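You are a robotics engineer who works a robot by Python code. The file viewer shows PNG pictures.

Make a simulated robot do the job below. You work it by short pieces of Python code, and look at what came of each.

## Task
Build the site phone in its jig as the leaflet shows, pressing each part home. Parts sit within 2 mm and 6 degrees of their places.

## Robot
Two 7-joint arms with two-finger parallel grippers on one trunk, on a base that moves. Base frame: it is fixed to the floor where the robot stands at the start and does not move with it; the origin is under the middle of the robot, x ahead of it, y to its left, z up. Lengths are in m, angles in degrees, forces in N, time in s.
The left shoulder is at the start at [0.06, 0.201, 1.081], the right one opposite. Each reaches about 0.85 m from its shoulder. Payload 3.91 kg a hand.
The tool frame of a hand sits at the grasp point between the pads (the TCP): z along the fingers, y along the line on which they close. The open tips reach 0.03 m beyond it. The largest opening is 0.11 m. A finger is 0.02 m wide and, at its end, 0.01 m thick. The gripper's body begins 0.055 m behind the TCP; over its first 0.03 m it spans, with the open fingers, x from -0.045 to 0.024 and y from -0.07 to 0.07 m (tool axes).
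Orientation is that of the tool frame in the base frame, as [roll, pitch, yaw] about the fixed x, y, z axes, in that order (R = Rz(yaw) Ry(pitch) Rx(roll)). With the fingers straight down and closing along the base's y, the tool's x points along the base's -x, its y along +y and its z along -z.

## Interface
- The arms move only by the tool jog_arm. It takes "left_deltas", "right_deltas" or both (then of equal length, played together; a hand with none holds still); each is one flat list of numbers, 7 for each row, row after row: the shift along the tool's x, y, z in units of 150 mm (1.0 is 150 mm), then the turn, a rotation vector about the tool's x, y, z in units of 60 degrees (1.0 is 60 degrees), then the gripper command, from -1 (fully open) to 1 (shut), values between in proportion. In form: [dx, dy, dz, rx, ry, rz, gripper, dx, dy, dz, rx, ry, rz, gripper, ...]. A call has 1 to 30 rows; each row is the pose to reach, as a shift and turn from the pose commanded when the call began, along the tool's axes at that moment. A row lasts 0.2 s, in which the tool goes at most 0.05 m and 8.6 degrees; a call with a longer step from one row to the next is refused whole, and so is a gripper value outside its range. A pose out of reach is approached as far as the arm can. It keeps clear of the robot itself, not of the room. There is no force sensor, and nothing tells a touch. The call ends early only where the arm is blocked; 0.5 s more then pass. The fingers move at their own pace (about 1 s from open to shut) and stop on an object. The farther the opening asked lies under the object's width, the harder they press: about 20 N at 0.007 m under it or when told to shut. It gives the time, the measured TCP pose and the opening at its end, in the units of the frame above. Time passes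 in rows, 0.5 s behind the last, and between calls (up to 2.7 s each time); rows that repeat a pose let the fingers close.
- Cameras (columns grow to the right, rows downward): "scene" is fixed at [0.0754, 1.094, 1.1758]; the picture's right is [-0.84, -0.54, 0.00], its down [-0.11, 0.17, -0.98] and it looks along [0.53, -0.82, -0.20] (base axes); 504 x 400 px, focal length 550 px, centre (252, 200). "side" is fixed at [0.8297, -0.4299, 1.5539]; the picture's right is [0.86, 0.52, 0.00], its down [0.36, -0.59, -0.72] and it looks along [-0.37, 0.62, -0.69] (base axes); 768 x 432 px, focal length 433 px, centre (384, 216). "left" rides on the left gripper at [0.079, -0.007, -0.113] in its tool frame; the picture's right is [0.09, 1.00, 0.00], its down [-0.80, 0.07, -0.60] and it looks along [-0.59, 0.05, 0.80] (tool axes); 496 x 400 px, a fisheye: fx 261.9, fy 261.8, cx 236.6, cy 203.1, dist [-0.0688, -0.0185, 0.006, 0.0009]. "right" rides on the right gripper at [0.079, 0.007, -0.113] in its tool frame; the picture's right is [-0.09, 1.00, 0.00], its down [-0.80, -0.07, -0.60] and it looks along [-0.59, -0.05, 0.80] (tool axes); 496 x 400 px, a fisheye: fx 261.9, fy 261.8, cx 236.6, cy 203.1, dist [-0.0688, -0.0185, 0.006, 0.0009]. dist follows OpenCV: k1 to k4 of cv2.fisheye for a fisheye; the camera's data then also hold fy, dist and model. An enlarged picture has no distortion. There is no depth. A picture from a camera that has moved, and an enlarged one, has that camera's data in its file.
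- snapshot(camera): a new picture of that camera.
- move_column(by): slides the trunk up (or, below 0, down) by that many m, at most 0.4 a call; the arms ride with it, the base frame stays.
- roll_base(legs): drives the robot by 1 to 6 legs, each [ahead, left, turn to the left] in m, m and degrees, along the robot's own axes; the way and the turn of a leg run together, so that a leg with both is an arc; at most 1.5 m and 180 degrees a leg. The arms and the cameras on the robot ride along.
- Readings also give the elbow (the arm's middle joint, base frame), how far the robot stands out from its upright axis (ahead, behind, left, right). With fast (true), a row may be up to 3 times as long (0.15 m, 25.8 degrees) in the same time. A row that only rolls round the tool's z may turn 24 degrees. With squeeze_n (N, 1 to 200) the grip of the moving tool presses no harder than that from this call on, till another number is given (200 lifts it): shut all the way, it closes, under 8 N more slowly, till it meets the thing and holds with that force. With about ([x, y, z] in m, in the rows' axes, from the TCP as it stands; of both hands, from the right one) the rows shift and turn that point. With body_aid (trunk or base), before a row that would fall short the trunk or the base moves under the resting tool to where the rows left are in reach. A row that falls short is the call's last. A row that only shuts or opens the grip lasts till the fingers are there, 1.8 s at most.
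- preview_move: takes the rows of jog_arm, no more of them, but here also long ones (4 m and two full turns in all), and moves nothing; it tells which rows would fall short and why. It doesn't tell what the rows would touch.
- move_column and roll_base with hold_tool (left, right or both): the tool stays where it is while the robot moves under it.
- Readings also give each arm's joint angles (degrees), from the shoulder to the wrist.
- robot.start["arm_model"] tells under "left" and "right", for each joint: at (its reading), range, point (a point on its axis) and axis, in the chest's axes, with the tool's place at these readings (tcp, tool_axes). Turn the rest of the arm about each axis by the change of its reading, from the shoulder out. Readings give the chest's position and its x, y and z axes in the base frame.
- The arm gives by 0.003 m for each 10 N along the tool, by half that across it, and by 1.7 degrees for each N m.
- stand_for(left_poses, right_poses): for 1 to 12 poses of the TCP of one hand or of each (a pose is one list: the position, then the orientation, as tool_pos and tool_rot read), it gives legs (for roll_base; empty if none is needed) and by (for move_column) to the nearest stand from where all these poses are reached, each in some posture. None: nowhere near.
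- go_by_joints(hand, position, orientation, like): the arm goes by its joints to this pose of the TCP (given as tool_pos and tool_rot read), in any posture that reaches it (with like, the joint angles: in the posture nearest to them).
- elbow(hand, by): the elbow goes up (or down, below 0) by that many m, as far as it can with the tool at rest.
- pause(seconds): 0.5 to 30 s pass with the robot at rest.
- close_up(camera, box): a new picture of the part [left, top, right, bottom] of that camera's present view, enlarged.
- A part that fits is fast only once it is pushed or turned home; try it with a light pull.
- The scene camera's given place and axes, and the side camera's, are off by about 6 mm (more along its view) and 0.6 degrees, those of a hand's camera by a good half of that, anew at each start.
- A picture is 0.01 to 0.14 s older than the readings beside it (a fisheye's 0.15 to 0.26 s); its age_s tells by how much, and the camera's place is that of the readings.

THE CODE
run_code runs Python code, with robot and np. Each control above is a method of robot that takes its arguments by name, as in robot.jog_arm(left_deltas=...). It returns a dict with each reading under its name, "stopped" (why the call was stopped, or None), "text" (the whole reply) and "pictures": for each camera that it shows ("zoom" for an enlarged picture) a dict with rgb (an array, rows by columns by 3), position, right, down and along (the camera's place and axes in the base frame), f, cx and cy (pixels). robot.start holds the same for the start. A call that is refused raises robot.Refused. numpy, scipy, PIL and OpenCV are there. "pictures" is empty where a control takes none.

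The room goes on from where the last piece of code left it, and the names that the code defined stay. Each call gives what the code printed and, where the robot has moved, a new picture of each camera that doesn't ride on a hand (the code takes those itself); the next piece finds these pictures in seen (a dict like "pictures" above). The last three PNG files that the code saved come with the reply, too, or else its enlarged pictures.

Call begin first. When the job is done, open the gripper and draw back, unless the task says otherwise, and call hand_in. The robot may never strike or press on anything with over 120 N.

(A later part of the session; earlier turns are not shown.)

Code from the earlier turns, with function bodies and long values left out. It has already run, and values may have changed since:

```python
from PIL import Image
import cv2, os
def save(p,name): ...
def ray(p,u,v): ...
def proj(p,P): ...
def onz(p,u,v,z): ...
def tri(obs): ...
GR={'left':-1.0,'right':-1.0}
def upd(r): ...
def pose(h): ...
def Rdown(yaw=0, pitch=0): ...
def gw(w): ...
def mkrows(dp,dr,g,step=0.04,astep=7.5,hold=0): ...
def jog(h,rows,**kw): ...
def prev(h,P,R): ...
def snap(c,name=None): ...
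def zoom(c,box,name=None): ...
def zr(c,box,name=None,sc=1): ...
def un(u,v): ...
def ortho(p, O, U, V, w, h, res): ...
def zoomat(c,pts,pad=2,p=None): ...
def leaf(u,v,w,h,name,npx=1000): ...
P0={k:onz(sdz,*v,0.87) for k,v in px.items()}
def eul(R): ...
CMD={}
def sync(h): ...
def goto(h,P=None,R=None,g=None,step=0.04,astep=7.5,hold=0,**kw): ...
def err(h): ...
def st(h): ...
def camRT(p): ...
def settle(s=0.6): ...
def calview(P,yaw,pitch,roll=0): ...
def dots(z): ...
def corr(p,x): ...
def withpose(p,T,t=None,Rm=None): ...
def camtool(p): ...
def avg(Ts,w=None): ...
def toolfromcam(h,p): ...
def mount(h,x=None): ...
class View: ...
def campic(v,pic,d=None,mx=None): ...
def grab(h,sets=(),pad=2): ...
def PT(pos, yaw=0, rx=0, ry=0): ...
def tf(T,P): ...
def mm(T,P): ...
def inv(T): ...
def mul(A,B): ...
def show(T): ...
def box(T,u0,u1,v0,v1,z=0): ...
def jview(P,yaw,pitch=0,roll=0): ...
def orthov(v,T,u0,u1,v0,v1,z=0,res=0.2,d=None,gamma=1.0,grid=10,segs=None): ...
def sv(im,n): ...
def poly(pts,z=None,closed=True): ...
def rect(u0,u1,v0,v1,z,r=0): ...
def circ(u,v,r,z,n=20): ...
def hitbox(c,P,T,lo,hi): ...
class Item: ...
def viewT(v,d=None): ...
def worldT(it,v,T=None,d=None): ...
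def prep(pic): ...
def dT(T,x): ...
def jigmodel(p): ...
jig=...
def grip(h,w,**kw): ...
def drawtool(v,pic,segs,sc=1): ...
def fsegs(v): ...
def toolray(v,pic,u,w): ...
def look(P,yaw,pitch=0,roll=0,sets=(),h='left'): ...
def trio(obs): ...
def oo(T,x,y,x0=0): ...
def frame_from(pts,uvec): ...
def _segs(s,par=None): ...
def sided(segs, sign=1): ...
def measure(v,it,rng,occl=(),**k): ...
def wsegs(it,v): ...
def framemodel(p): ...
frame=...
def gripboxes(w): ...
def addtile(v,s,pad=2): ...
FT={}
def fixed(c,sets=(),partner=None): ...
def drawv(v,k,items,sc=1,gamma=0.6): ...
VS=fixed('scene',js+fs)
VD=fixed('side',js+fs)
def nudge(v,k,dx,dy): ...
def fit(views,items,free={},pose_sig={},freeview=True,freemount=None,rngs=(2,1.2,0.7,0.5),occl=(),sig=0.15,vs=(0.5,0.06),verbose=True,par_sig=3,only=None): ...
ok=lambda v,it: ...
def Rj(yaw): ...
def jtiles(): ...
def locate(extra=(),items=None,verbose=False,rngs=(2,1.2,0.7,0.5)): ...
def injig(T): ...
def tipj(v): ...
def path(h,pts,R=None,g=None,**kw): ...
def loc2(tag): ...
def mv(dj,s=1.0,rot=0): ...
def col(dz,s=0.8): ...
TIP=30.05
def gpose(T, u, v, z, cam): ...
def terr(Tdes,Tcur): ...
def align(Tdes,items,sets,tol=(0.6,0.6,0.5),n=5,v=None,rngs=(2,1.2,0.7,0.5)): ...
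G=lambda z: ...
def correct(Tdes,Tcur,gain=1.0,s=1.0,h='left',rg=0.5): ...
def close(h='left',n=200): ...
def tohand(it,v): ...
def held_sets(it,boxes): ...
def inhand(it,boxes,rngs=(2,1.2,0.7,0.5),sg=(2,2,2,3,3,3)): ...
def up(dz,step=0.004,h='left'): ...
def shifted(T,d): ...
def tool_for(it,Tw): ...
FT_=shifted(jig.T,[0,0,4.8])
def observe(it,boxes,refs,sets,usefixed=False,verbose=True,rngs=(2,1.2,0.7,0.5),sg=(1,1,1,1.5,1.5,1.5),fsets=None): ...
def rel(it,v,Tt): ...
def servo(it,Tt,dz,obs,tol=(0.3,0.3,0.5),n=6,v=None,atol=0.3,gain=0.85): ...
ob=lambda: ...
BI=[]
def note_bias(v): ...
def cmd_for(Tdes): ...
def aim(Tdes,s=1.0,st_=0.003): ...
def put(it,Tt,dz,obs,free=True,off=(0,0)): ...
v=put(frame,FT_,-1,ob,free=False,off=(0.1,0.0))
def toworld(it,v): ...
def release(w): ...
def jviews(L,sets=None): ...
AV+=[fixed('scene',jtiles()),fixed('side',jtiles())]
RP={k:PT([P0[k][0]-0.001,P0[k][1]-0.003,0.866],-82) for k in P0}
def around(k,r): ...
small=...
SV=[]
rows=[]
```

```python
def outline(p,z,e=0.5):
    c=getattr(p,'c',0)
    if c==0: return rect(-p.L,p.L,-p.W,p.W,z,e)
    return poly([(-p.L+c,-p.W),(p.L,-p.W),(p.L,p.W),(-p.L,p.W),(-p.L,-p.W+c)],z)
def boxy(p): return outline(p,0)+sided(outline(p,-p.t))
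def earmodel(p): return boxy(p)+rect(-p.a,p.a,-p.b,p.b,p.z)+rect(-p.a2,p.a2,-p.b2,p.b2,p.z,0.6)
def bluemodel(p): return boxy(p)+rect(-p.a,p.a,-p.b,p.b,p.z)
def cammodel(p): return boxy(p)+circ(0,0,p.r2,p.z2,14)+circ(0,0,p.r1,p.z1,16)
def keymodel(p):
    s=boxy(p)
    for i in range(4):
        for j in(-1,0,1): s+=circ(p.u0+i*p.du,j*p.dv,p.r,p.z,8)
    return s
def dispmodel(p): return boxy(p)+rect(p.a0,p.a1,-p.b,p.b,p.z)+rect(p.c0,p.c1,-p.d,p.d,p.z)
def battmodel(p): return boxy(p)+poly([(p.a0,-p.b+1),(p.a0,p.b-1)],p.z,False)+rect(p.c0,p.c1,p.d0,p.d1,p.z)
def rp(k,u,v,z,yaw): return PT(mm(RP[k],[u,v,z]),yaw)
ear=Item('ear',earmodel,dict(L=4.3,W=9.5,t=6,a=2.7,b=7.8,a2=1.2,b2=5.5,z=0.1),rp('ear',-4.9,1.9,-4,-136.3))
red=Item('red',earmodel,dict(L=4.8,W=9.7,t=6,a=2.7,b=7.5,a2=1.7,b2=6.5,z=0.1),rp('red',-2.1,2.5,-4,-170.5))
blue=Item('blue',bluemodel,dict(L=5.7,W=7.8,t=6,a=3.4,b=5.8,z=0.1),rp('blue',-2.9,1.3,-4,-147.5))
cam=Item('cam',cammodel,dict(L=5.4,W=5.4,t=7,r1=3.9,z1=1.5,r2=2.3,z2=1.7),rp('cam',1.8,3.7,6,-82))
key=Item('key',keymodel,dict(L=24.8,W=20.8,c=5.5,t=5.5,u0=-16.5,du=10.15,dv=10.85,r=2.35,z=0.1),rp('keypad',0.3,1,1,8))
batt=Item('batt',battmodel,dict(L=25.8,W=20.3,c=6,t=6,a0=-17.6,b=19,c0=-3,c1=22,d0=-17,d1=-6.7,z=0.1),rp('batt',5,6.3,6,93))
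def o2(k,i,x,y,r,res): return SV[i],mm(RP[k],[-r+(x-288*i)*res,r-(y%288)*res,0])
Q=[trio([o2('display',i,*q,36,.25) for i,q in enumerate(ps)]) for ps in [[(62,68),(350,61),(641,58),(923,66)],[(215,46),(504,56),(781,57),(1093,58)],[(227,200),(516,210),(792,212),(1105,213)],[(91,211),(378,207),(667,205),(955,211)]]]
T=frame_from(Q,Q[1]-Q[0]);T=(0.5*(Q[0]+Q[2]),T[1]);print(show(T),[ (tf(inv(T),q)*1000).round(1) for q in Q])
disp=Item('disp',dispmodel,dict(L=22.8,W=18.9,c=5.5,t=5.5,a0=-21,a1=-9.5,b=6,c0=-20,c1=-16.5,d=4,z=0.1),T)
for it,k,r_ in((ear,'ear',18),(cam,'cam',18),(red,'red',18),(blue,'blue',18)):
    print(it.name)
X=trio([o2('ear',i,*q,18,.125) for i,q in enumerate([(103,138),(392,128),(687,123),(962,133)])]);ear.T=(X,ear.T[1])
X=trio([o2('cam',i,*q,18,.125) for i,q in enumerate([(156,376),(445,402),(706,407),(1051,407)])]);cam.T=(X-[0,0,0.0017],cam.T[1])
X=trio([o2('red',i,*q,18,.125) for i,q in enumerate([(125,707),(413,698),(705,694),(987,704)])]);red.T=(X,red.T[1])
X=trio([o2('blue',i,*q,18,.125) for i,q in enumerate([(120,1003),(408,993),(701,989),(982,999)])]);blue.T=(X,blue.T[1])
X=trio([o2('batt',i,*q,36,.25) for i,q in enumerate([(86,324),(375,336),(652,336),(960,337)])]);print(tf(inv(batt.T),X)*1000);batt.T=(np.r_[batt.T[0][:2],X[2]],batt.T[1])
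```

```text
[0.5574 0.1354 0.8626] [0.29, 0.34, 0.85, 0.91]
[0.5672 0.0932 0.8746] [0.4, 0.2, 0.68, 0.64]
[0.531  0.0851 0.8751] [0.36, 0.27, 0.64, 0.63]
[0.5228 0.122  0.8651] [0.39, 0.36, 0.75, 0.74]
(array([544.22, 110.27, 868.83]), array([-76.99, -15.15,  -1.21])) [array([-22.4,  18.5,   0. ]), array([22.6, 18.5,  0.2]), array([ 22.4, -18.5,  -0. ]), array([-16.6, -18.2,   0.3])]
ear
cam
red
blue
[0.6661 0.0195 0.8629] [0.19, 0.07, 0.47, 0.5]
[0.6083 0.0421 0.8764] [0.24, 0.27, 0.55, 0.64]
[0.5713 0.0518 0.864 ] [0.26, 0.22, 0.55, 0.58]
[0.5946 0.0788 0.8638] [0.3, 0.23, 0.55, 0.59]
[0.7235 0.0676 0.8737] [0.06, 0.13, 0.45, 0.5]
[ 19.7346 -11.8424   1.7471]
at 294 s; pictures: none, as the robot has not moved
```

```python
SM=[ear,red,blue,cam,key,batt,disp]
flat=[2,2,2,0.05,0.05,3]
ps={it.name:flat for it in SM};ps['disp']=[2,2,2,3,3,3];ps['batt']=[2,2,2,1,1,3];ps['key']=[2,2,2,1,1,3]
fit(SV,SM,pose_sig=ps,rngs=(1.5,1,0.8),verbose=False)
fit(SV,SM,free={it.name:list(it.par) for it in SM},pose_sig=ps,rngs=(1.2,0.8,0.6,0.4,0.3),par_sig=1)
print([ (v.d[:3]*1000).round(1) for v in SV])
def panel(its,vs,r,res): return np.vstack([np.hstack([orthov(v,it.T,-r,r,-r,r,res=res,gamma=0.8,grid=0,segs=[(wsegs(it,v),(255,0,0))]) for v in vs]) for it in its])
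sv(panel(SM[:4],[SV[i] for i in(0,2,3,4)],13,0.1),'a.png');sv(panel(SM[4:],[SV[i] for i in(0,2,4)],32,0.18),'b.png')
```

```text
ear [left n=431 med=0.021 in=0.98] T=[666.13  19.54 861.8 ] [-136.29   -0.      0.  ] sd=[0.28 0.22 0.57 0.05 0.05 0.24] {'L': 4.4, 'W': 9.87, 't': 5.02, 'a': 3.02, 'b': 7.98, 'a2': 1.17, 'b2': 5.54, 'z': 0.47}
 red [left n=431 med=0.025 in=0.99] T=[571.15  51.84 863.28] [-170.43    0.     -0.  ] sd=[0.23 0.24 0.57 0.05 0.05 0.25] {'L': 4.76, 'W': 9.68, 't': 6.79, 'a': 2.84, 'b': 7.54, 'a2': 1.8, 'b2': 6.49, 'z': -0.15}
 blue [left n=309 med=0.026 in=0.97] T=[594.44  78.94 862.62] [-147.1   -0.     0. ] sd=[0.22 0.27 0.56 0.05 0.05 0.35] {'L': 5.92, 'W': 7.9, 't': 5.64, 'a': 3.38, 'b': 5.86, 'z': 0.4}
 cam [left n=298 med=0.024 in=0.99] T=[608.19  42.16 873.23] [-81.63   0.    -0.  ] sd=[0.22 0.23 0.54 0.05 0.05 0.61] {'L': 5.4, 'W': 5.41, 't': 6.21, 'r1': 3.93, 'z1': 2.04, 'r2': 2.29, 'z2': 2.41}
 key [left n=702 med=0.029 in=0.98] T=[537.06 -58.28 871.62] [8.09 0.05 0.06] sd=[0.28 0.31 0.55 0.25 0.26 0.1 ] {'L': 24.79, 'W': 20.84, 'c': 5.96, 't': 5.02, 'u0': -16.66, 'du': 10.03, 'dv': 10.73, 'r': 2.29, 'z': 0.46}
 batt [left n=807 med=0.027 in=0.88] T=[713.14  46.87 872.4 ] [93.69  0.12  0.19] sd=[0.38 0.23 0.54 0.18 0.33 0.09] {'L': 25.73, 'W': 20.53, 'c': 6.49, 't': 6.0, 'a0': -17.86, 'b': 19.0, 'c0': -2.95, 'c1': 20.56, 'd0': -16.8, 'd1': -6.66, 'z': 0.24}
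 disp [left n=945 med=0.029 in=0.90] T=[544.16 110.53 868.27] [-77.03 -15.16  -1.25] sd=[0.26 0.33 0.55 0.19 0.17 0.07] {'L': 22.64, 'W': 18.52, 'c': 5.74, 't': 5.09, 'a0': -20.94, 'a1': -8.59, 'b': 6.05, 'c0': -19.8, 'c1': -15.98, 'd': 4.07, 'z': 0.24}
[array([ 0.1, -0.1, -0.4]), array([-0.2,  0. , -0.1]), array([-0.5, -0.4,  0.1]), array([ 0.3,  0.5, -0.2]), array([0.3, 0. , 0.5])]
at 294 s; pictures: a.png, b.png
```

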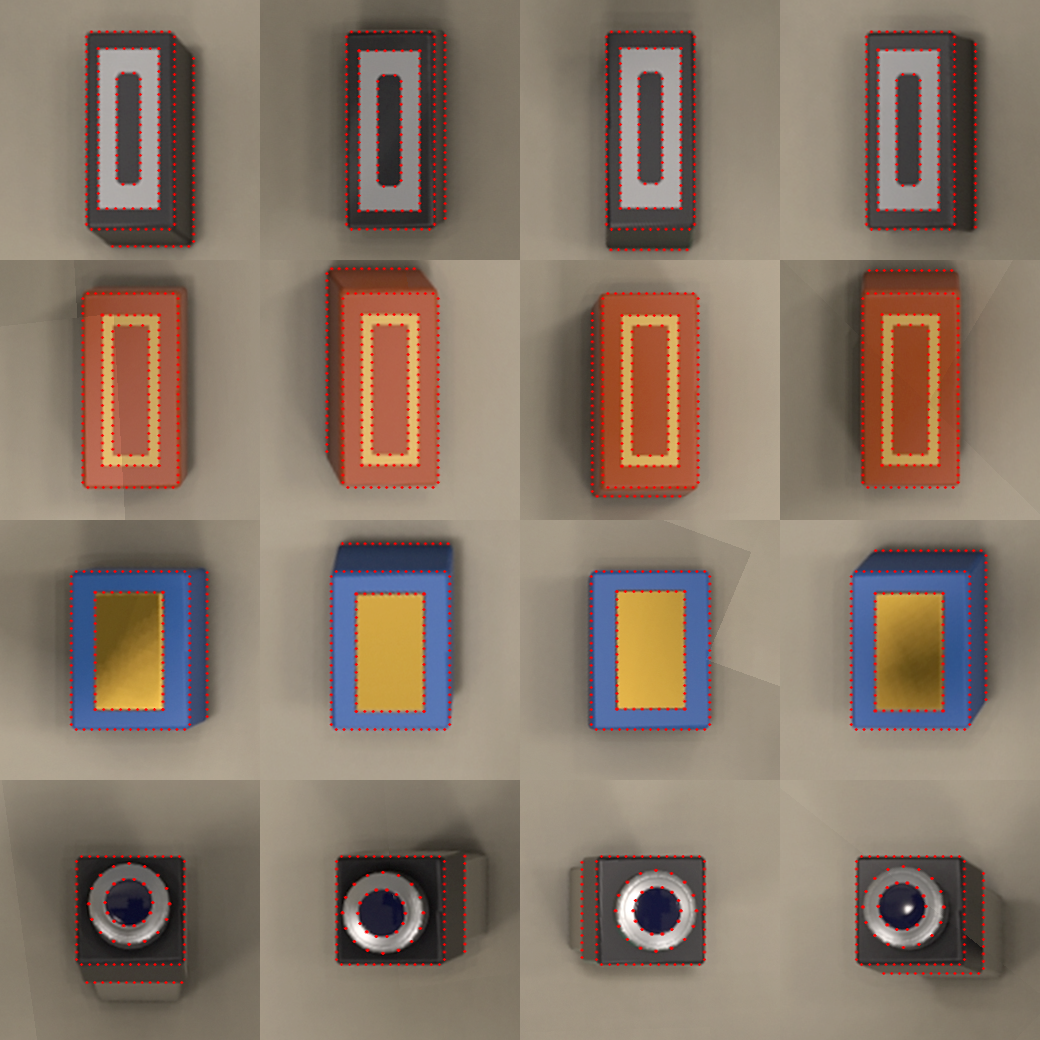

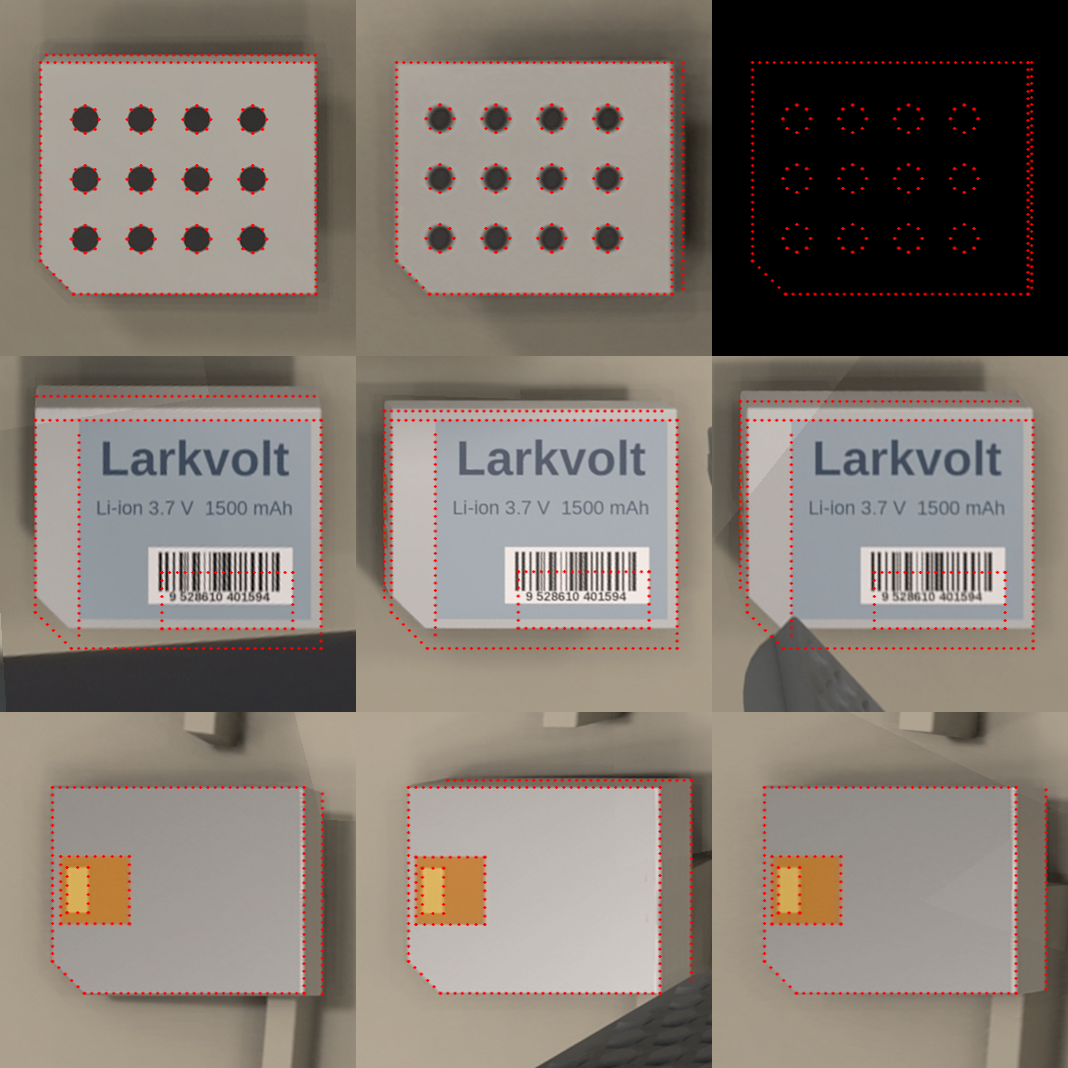

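```python
def battmodel(p): return boxy(p)+rect(p.a0,p.a1,-p.b,p.b,p.z)+rect(p.c0,p.c1,p.d0,p.d1,p.z)
batt.model=battmodel;batt.T=shifted(batt.T,[0,2.9,0]);batt.par=dict(L=25.7,W=19.8,c=6,t=6,a0=-17.8,a1=23.9,b=18,c0=-5.4,c1=22.9,d0=-15.3,d1=-5.2,z=0.2)
fit(SV,[batt],free={'batt':list(batt.par)},pose_sig={'batt':[2,2,2,1,1,2]},rngs=(0.8,0.6,0.4),par_sig=1,freeview=False)
for it in SM:
    p=it.par;it.occ=([-p['L']-.3,-p['W']-.3,-p['t']-.3],[p['L']+.3,p['W']+.3,0.3])
def isets(it,m=3): 
    p=it.par;return np.vstack([box(it.T,-p['L']-m,p['L']+m,-p['W']-m,p['W']+m,z) for z in(0,-p.get('t',0))])
def approach(Gf,items,sets,zs,first=(60,15),tol=(0.6,0.6,0.3),n=4,rngs=(1.5,1,0.7,0.5)):
    # staged descent using the averaged offset of the arm
    BI.clear()
    for z in first: goto('left',*Gf(z),step=0.03 if z>30 else 0.012)
    settle(1);v=None;seq=[None]+list(zs)+[zs[-1]]*n
    for i,z in enumerate(seq):
        if z is not None:
            if i>len(zs):
                e,_=terr(Gf(z),viewT(v))
                if (np.abs(e)<tol).all(): break
                if np.linalg.norm(cmd_for(Gf(z))[0]-CMD['left'][0])<0.0007: goto('left',mm(CMD['left'],[0,0,-1.5]))
            aim(Gf(z))
        v=grab('left',sets);fit([v],items,rngs=rngs,verbose=(i==0),vs=(0.6,0.06));b=note_bias(v)
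        e,a=terr(Gf(zs[-1]),viewT(v));print('  to go',e.round(2),a.round(2),'d',(v.d[:3]*1000).round(1),'bias',(b[:3]*1000).round(1))
    return v
goto('left',[0.64,0.03,0.97],Rdown(-46));grip('left',0.019)
Gf=lambda z:gpose(ear.T,0,0,z,-90)
refs=[ear,cam,blue,red,batt]
v=approach(Gf,refs,[isets(i) for i in refs],[6,2,-2.3])
sv(drawv(v,0,[ear],2),'a.png')
```

```text
batt [left n=1408 med=0.017 in=0.99] T=[710.37  46.69 872.23] [93.67  0.05 -0.05] sd=[0.03 0.02 0.06 0.12 0.19 0.06] {'L': 25.77, 'W': 19.77, 'c': 6.02, 't': 5.6, 'a0': -17.86, 'a1': 23.82, 'b': 17.85, 'c0': -5.4, 'c1': 23.81, 'd0': -15.12, 'd1': -4.92, 'z': 0.45}
 ear [left n=81 med=0.025 in=0.99]
 cam [left n=60 med=0.023 in=1.00]
 blue [left n=54 med=0.015 in=1.00]
 red [left n=88 med=0.015 in=0.94]
 batt [left n=215 med=0.017 in=1.00]
  to go [ -1.39  -0.8  -16.76] [ 0.2  -0.13 -0.3 ] d [ 0.7 -0.8 -0.2] bias [ 0.4 -1.6 -0.5]
  to go [-0.44  0.38 -7.9 ] [-0.2   0.02  0.2 ] d [0.6 0.7 0.7] bias [ 1.  -1.6 -0.9]
  to go [-0.17  0.   -4.28] [-0.19 -0.05  0.18] d [ 0.5 -0.   0.1] bias [ 0.8 -1.7 -0.8]
  to go [-0.07  0.4   0.66] [-0.2  -0.01  0.19] d [-0.9 -0.5  0.5] bias [ 1.  -1.4 -1.4]
  to go [ 0.14  0.36 -0.32] [0.35 0.07 0.2 ] d [-0.1 -0.   0.7] bias [ 1.  -1.2 -0.6]
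  to go [ 0.47 -0.5   0.21] [0.38 0.1  0.21] d [-0.1  0.3 -0.2] bias [ 0.1 -1.5 -1.1]
at 312 s; pictures: scene, side, a.png
```

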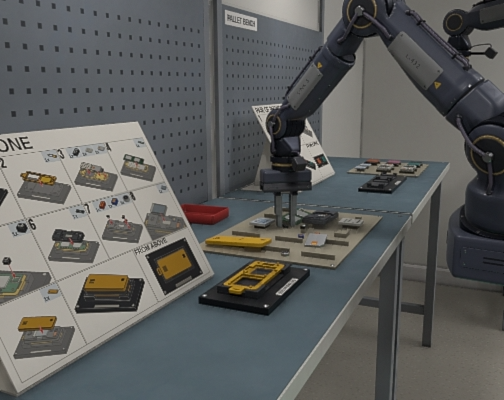

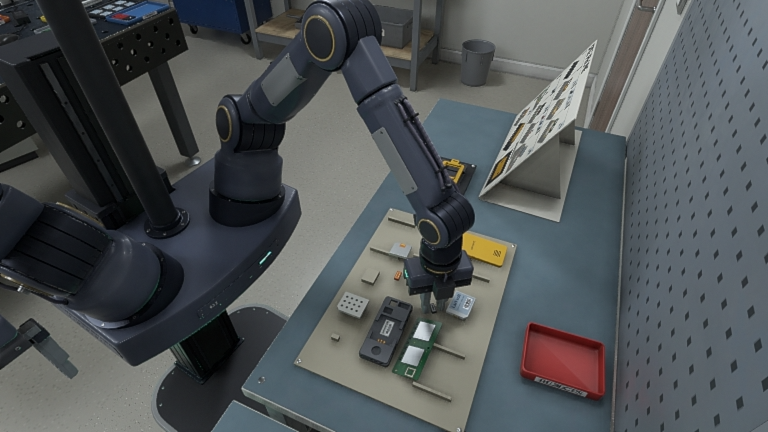

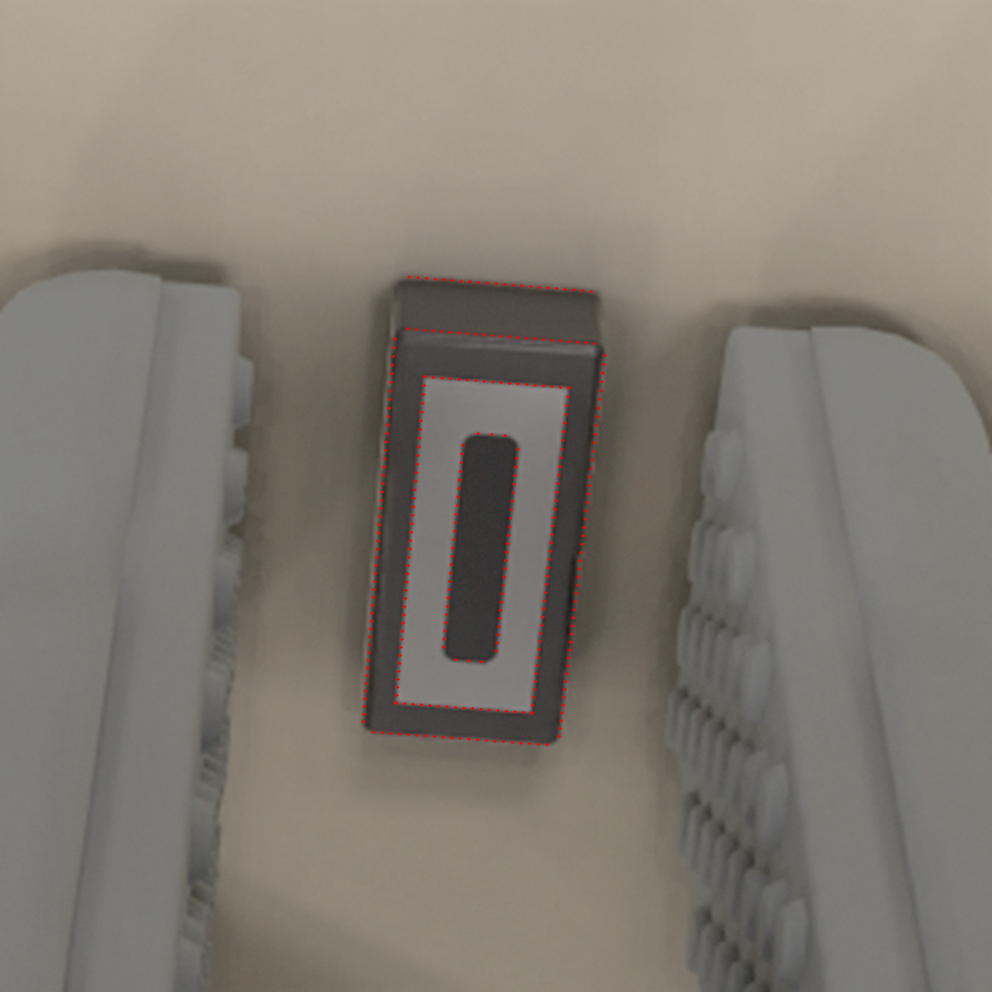

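```python
import glob
fs=sorted([f for f in glob.glob('*_left.png')],key=lambda f:int(f.split('_')[0]));print(fs[-12:])
ims=[np.array(Image.open(f).convert('RGB')) for f in fs[-12:]]
sv(np.vstack([np.hstack([i[:260] for i in ims[k:k+3]]) for k in (0,3,6,9)]),'a.png')
z=zoom('side',[340,280,480,410],'b.png')
z=zoom('scene',[250,190,350,250],'c.png')
```

```text
[]
Traceback (most recent call last):
  File "code52", line 5, in <module>
    sv(np.vstack([np.hstack([i[:260] for i in ims[k:k+3]]) for k in (0,3,6,9)]),'a.png')
                  ~~~~~~~~~^^^^^^^^^^^^^^^^^^^^^^^^^^^^^^^
ValueError: need at least one array to concatenate
at 312 s; pictures: none, as the robot has not moved
```

```python
print(os.getcwd(),os.listdir('.')[:20])
TB=PT([0.69,-0.04,0.862],-82)
sv(np.hstack([orthov(x,TB,-90,110,-90,80,res=0.4,gamma=0.8) for x in (SV[3],SV[4],v)]),'a.png')
z=zoom('side',[340,280,480,410],'b.png')
z=zoom('scene',[250,190,350,250],'c.png')
```

```text
/workdir/runs/start0 ['now.json', '.link', '.new', 'a.png', '.mark', 'c.png', '.shown', 'printed.txt', 'pics', 'b.png']
at 312 s; pictures: a.png, b.png, c.png
```

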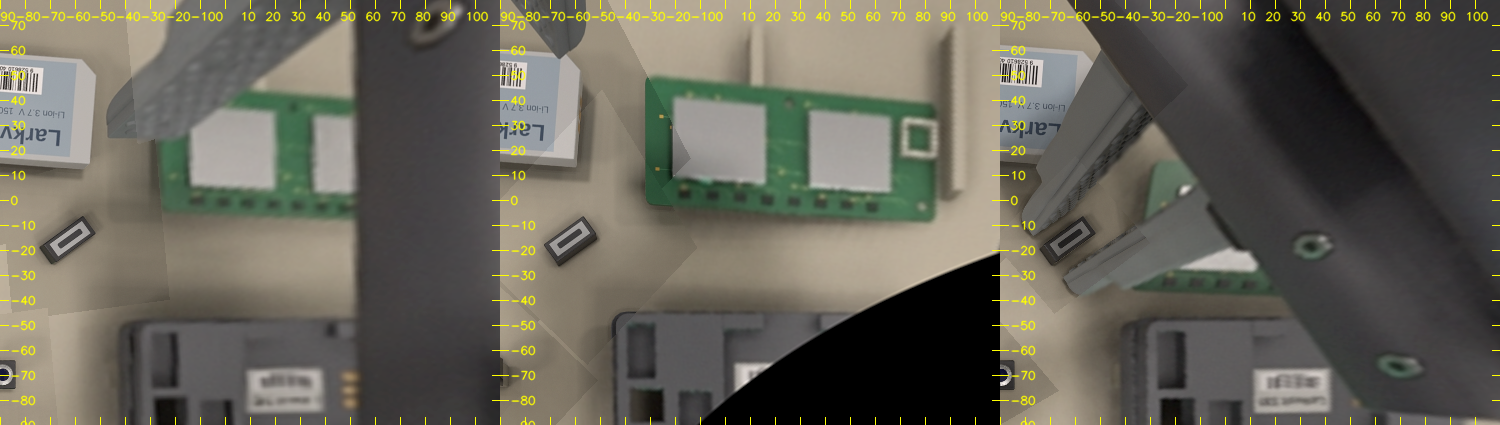

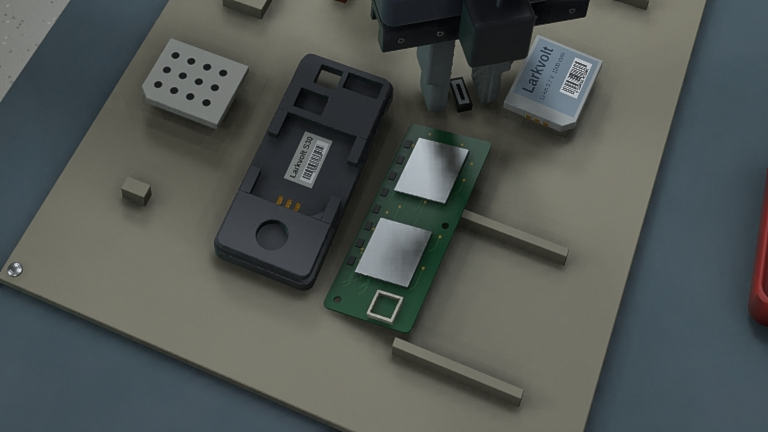

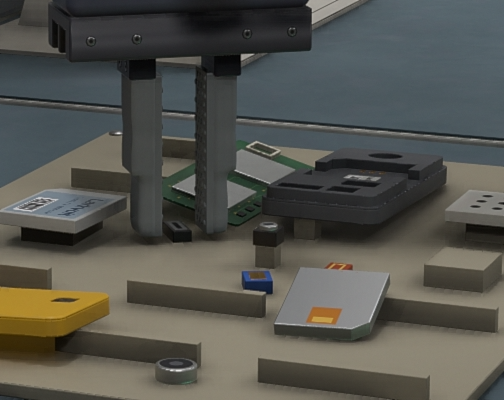

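```python
fs=sorted([f for f in os.listdir('pics') if f.endswith('_left.png')],key=lambda f:int(f.split('_')[0]));print(fs[-8:])
ims=[np.array(Image.open('pics/'+f).convert('RGB')) for f in fs[-8:]]
sv(np.vstack([np.hstack([cv2.resize(i[30:240,130:350],None,fx=1.5,fy=1.5,interpolation=cv2.INTER_CUBIC) for i in ims[k:k+4]]) for k in (0,4)]),'a.png')
fs2=sorted([f for f in os.listdir('pics') if f.endswith('_side.png')],key=lambda f:int(f.split('_')[0]));print(len(fs2),fs2[-18:])
ims=[np.array(Image.open('pics/'+f).convert('RGB')) for f in [fs2[0]]+fs2[-17:]]
sv(np.vstack([np.hstack([cv2.resize(i[270:410,370:490],None,fx=1.7,fy=1.7,interpolation=cv2.INTER_CUBIC) for i in ims[k:k+6]]) for k in (0,6,12)]),'b.png')
```

```text
['848_left.png', '858_left.png', '872_left.png', '880_left.png', '888_left.png', '896_left.png', '905_left.png', '914_left.png']
41 ['403_side.png', '444_side.png', '495_side.png', '536_side.png', '559_side.png', '580_side.png', '591_side.png', '608_side.png', '611_side.png', '660_side.png', '693_side.png', '710_side.png', '729_side.png', '754_side.png', '812_side.png', '815_side.png', '865_side.png', '920_side.png']
at 312 s; pictures: a.png, b.png
```

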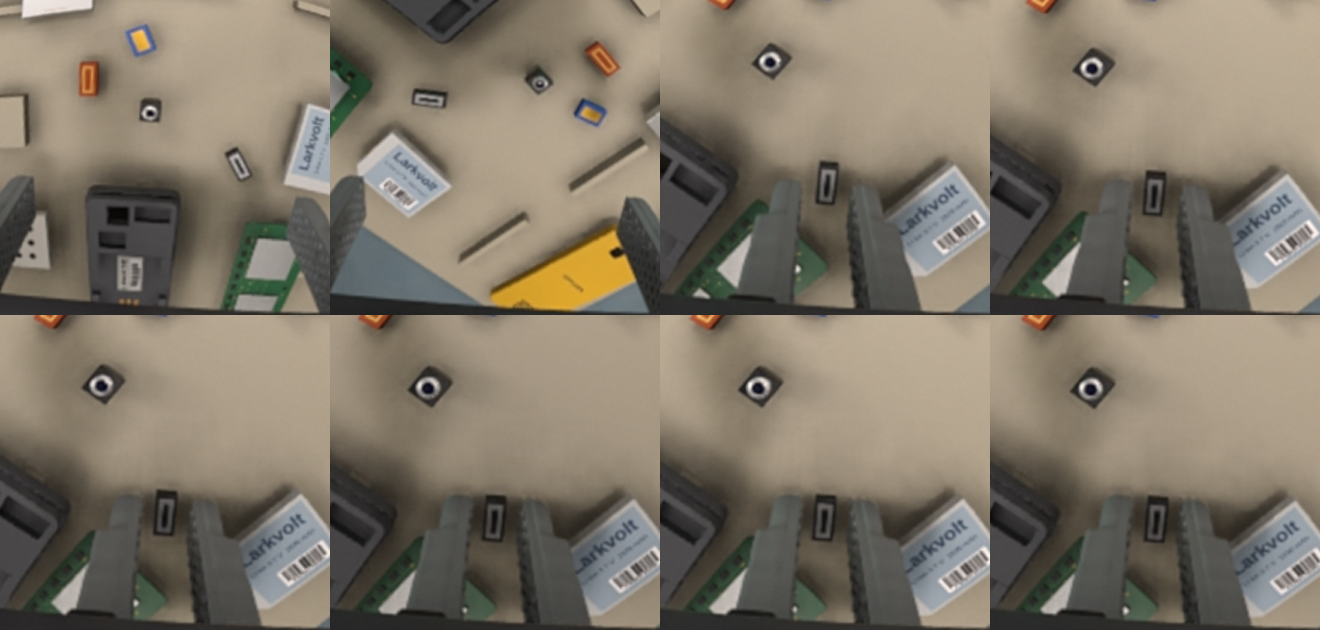

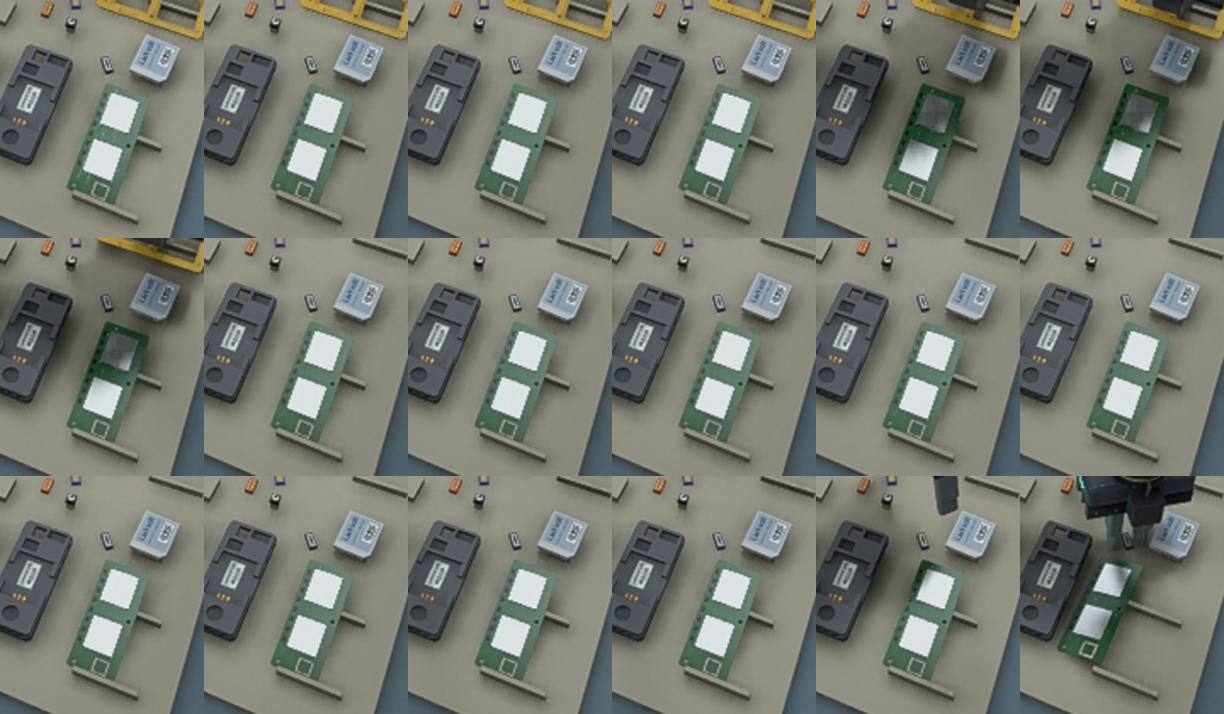

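```python
def pb(it,m=3): 
    p=it.par;return [(-p['L']-m,p['L']+m,-p['W']-m,p['W']+m,-p['t']/2)]
EARW=ear.T
tohand(ear,v);print(show(ear.T));close()
ear.T=(ear.T[0]*[1,0,1],ear.T[1])
SG=(0.7,0.7,0.4,1,1,1)
v=inhand(ear,pb(ear),rngs=(1,0.7,0.5,0.3),sg=SG)
up(8,0.002);v=inhand(ear,pb(ear),rngs=(1,0.7,0.5,0.3),sg=SG)
sv(drawv(v,0,[ear],1.5),'a.png')
```

```text
(array([-0.46,  0.49, 27.53]), array([ -90.21,   -0.38, -179.9 ]))
width 0.0079
 ear [left n=67 med=0.032 in=0.87] T=[-0.58 -0.19 27.6 ] [-90.2   -0.32 179.81] sd=[0.21 0.06 0.37 0.97 0.7  0.63]
   tip in part [-0.18 -0.57 -2.45] w 0.0079
 ear [left n=67 med=0.029 in=0.90] T=[-0.62 -0.19 27.66] [-90.16  -0.26 179.71] sd=[0.21 0.06 0.37 0.97 0.69 0.62]
   tip in part [-0.18 -0.6  -2.39] w 0.0079
at 315 s; pictures: scene, side, a.png
```

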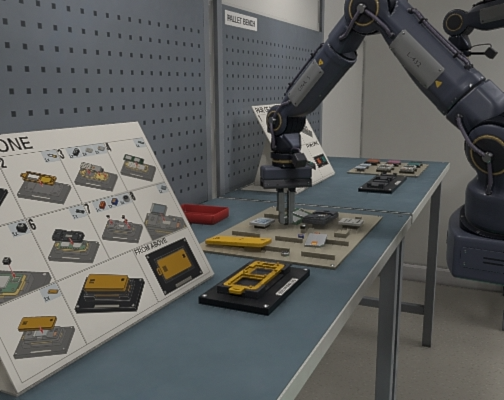

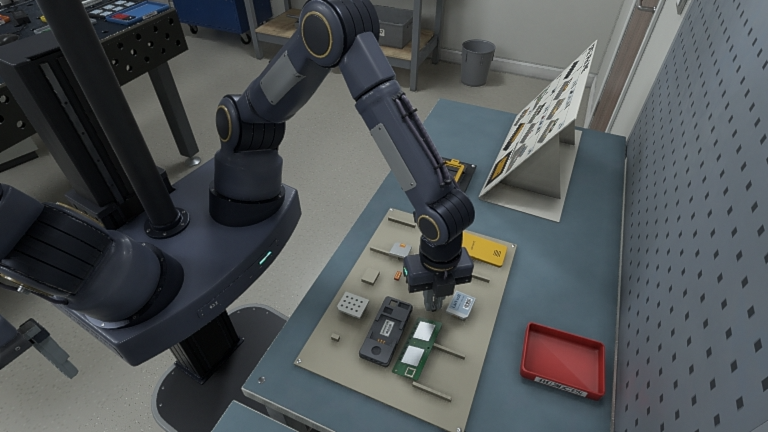

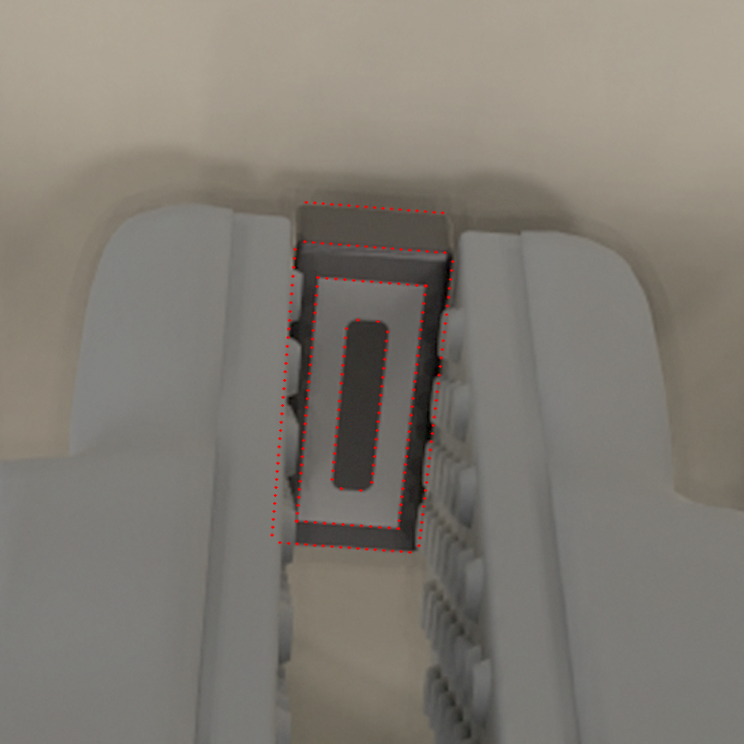

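```python
PL=[0.3,0.3,0.01,0.005,0.005,0.2]
def observe(it,refs,base,fx=('scene',),verbose=False,rngs=(1.5,1,0.7,0.5),sg=(0.5,0.3,0.4,0.7,0.7,0.7),near=None,boxes=None):
    hs=held_sets(it,boxes or pb(it,6)) if it.hand else []
    v=grab('left',jtiles()+hs+list(near or []));v.vs=(1,0.06);vs=[v]
    ps={base.name:PL}
    if it is not base: ps[it.name]=sg
    its=refs+([it] if it not in refs else [])
    fit(vs,refs,rngs=(2,1.2),verbose=False,occl=[it])
    fit(vs,its,pose_sig=ps,rngs=rngs[1:],verbose=verbose and not fx)
    if fx:
        for c in fx:
            f=fixed(c,[box(worldT(it,v),*b) for b in (boxes or pb(it,8))],partner=v);f.vs=(0.05,0.003);vs.append(f)
        fit(vs,its,pose_sig=ps,rngs=(0.6,0.4),verbose=verbose,only=lambda a,b:a is v or b is it)
    v.others=vs[1:];return v
def put(it,Tf,dz,obs,free=True,off=(0,0),s=1.0):
    aim(tool_for(it,shifted(Tf(),[off[0],off[1],dz])),s=s);v=obs();e,a=rel(it,v,Tf())
    nb=len(BI);b=note_bias(v)
    if not free: del BI[nb:]
    print('  aim %.1f part'%dz,e.round(2),a.round(2),'| hand',*show(it.T),'bias',(b[:3]*1000).round(2));return v
def carry(it,Tf,z,via=None):
    Tt=tool_for(it,shifted(Tf(),[0,0,z]));p=CMD['left'][0]
    goto('left',[p[0],p[1],0.965],step=0.015)
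    goto('left',via or [0.55,0.22,0.965],Tt[1],step=0.025,astep=6)
    goto('left',[Tt[0][0],Tt[0][1],0.965],Tt[1],step=0.025);goto('left',*Tt,step=0.012);settle(1);BI.clear()
ear.occ=([-4.5,-10,-5.4],[4.5,10,0.3])
Tear=lambda:shifted(frame.T,[(frame.par['e0']+frame.par['e1'])/2,0,-3.5+5.4])
carry(ear,Tear,14)
ob=lambda **k:observe(ear,[jig,frame],frame,**k)
v=ob(verbose=True,fx=());print(rel(ear,v,Tear()))
v=ob(verbose=True,fx=('scene','side'));print(rel(ear,v,Tear()));note_bias(v)
def pad(im,h): return np.vstack([im,np.zeros((h-im.shape[0],im.shape[1],3),np.uint8)]) if im.shape[0]<h else im
def shot(v,its,k=2,n='a.png'): sv(np.hstack([drawv(v,k,its)]+[pad(drawv(f,0,its[:1])[:,:504] if f.h=='scene' else drawv(f,0,its[:1])[:,150:620],496) for f in v.others]),n)
shot(v,[ear,frame])
```

```text
jig [left n=728 med=0.035 in=0.90]
 frame [left n=529 med=0.048 in=0.94] T=[525.19 374.41 875.03] [-81.88  -0.04   0.01] sd=[0.03 0.05 0.01 0.   0.   0.04]
 ear [left n=67 med=0.046 in=0.85] T=[-0.65 -0.21 27.72] [-90.09  -0.23 179.64] sd=[0.21 0.06 0.35 0.69 0.59 0.52]
(array([ 1.7441,  0.412 , 13.182 ]), array([-0.2484, -0.0825, -0.0921]))
 jig [left n=727 med=0.036 in=0.90]
 frame [left n=527 med=0.048 in=0.94] T=[525.19 374.41 875.03] [-81.88  -0.04   0.01] sd=[0.03 0.05 0.01 0.   0.   0.04]
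 ear [left n=67 med=0.044 in=0.88] [scene n=2 med=0.192 in=0.50] [side n=10 med=0.036 in=1.00] T=[-0.82 -0.19 28.02] [-89.98  -0.17 179.61] sd=[0.09 0.06 0.17 0.69 0.56 0.51]
(array([ 1.7302,  0.5877, 12.8821]), array([-0.2726, -0.138 , -0.2   ]))
at 323 s; pictures: scene, side, a.png
```

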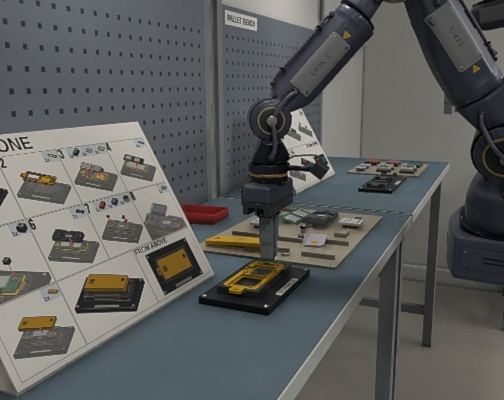

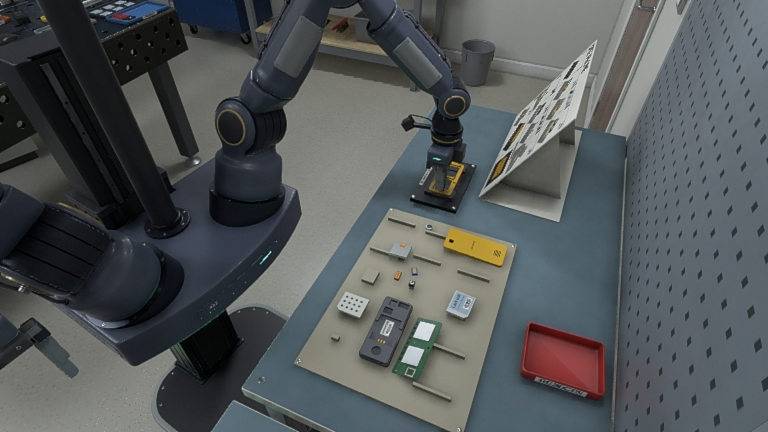

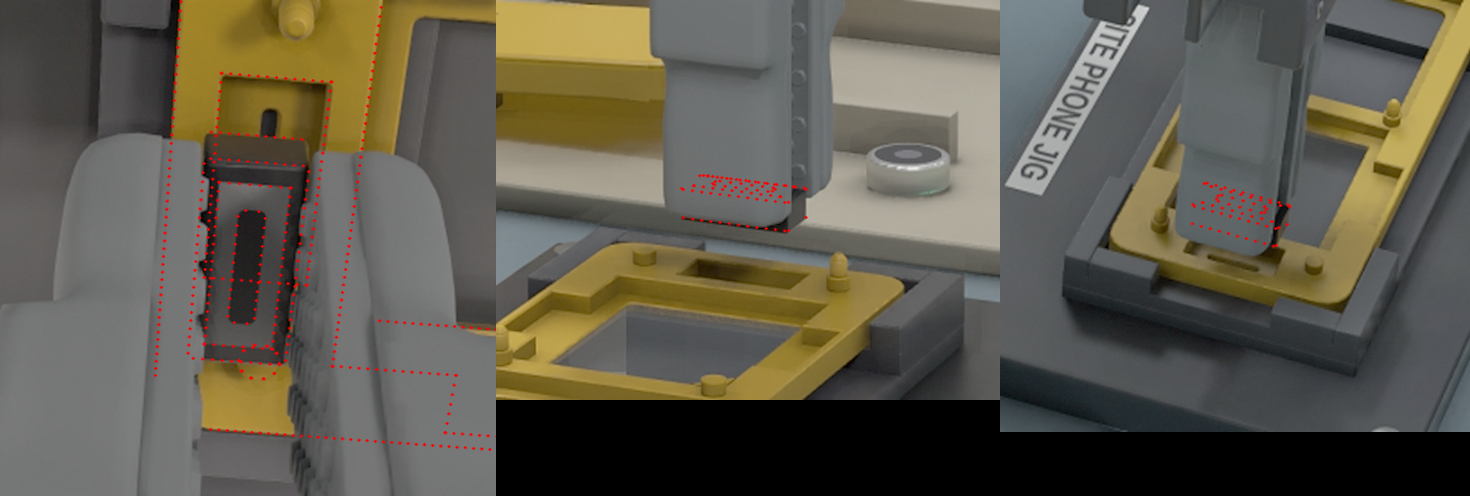

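```python
ob=lambda **k:observe(ear,[jig,frame],frame,fx=('side','scene'),**k)
for dz in (8,6.3,4.8): v=put(ear,Tear,dz,ob)
v=put(ear,Tear,2.0,ob,free=False)
shot(v,[ear,frame])
```

```text
aim 8.0 part [-0.38  0.42  8.17] [ 0.18  0.06 -0.22] | hand [-0.84 -0.19 28.1 ] [-89.96  -0.11 179.73] bias [ 0.98 -1.22 -0.51]
  aim 6.3 part [0.05 0.52 6.52] [0.33 0.   0.24] | hand [-0.86 -0.19 28.1 ] [-89.93  -0.09 179.95] bias [ 1.33 -1.39 -0.41]
  aim 4.8 part [0.24 0.47 4.63] [-0.19 -0.25  0.28] | hand [-0.81 -0.19 28.07] [-89.96  -0.03 179.89] bias [ 1.51 -1.58 -0.76]
  aim 2.0 part [-0.19  0.13  1.89] [ 0.18 -0.09 -0.21] | hand [-0.85 -0.19 28.16] [-89.98   0.02 179.88] bias [ 1.18 -1.21 -0.63]
at 329 s; pictures: scene, side, a.png
```

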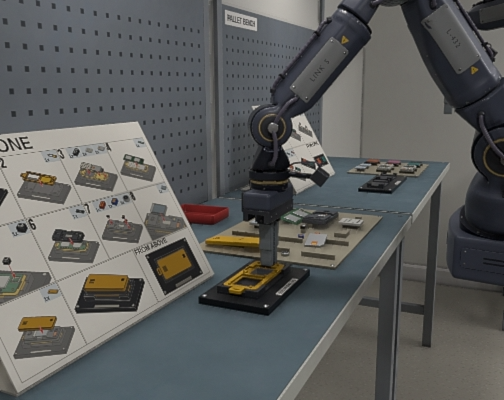

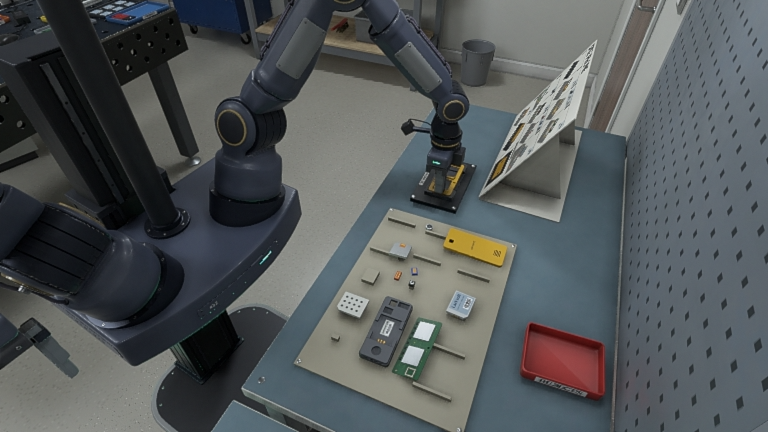

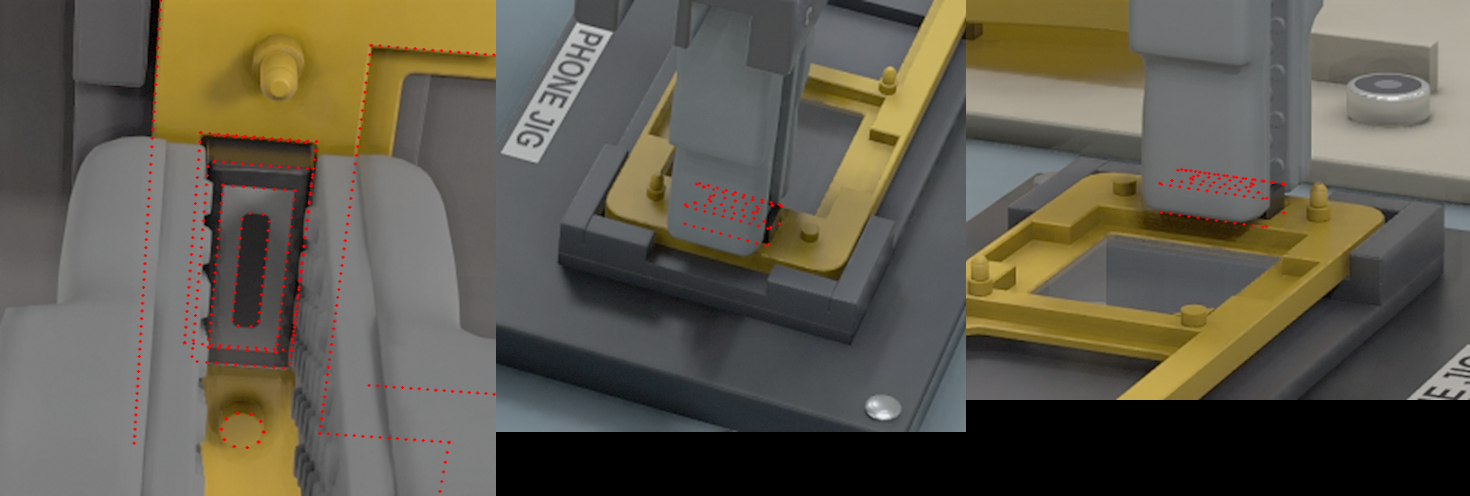

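```python
for dz in (0.5,-1,-3): v=put(ear,Tear,dz,ob,free=False);print('     tip over frame',(tf(inv(frame.T),mm(viewT(v),[0,0,TIP]))*1000).round(2),show(injig(frame.T))[0])
shot(v,[ear,frame])
```

```text
aim 0.5 part [0.19 0.25 0.24] [ 0.08 -0.17 -0.25] | hand [-0.85 -0.18 28.14] [-89.94   0.07 179.74] bias [ 1.36 -1.68 -0.9 ]
     tip over frame [54.75 -0.59  0.22] [-0.53  0.2   4.89]
  aim -1.0 part [-0.06  0.03  0.27] [-0.03 -0.22 -0.18] | hand [-0.82 -0.18 28.09] [-89.95   0.12 179.62] bias [ 1.13 -1.31  0.61]
     tip over frame [54.51 -0.78  0.21] [-0.62  0.22  4.89]
  aim -3.0 part [-0.08  0.02  0.27] [-0.1  -0.27 -0.16] | hand [-0.81 -0.18 28.05] [-89.96   0.16 179.54] bias [ 1.1  -1.38  2.63]
     tip over frame [54.49 -0.78  0.17] [-0.62  0.21  4.89]
at 334 s; pictures: scene, side, a.png
```

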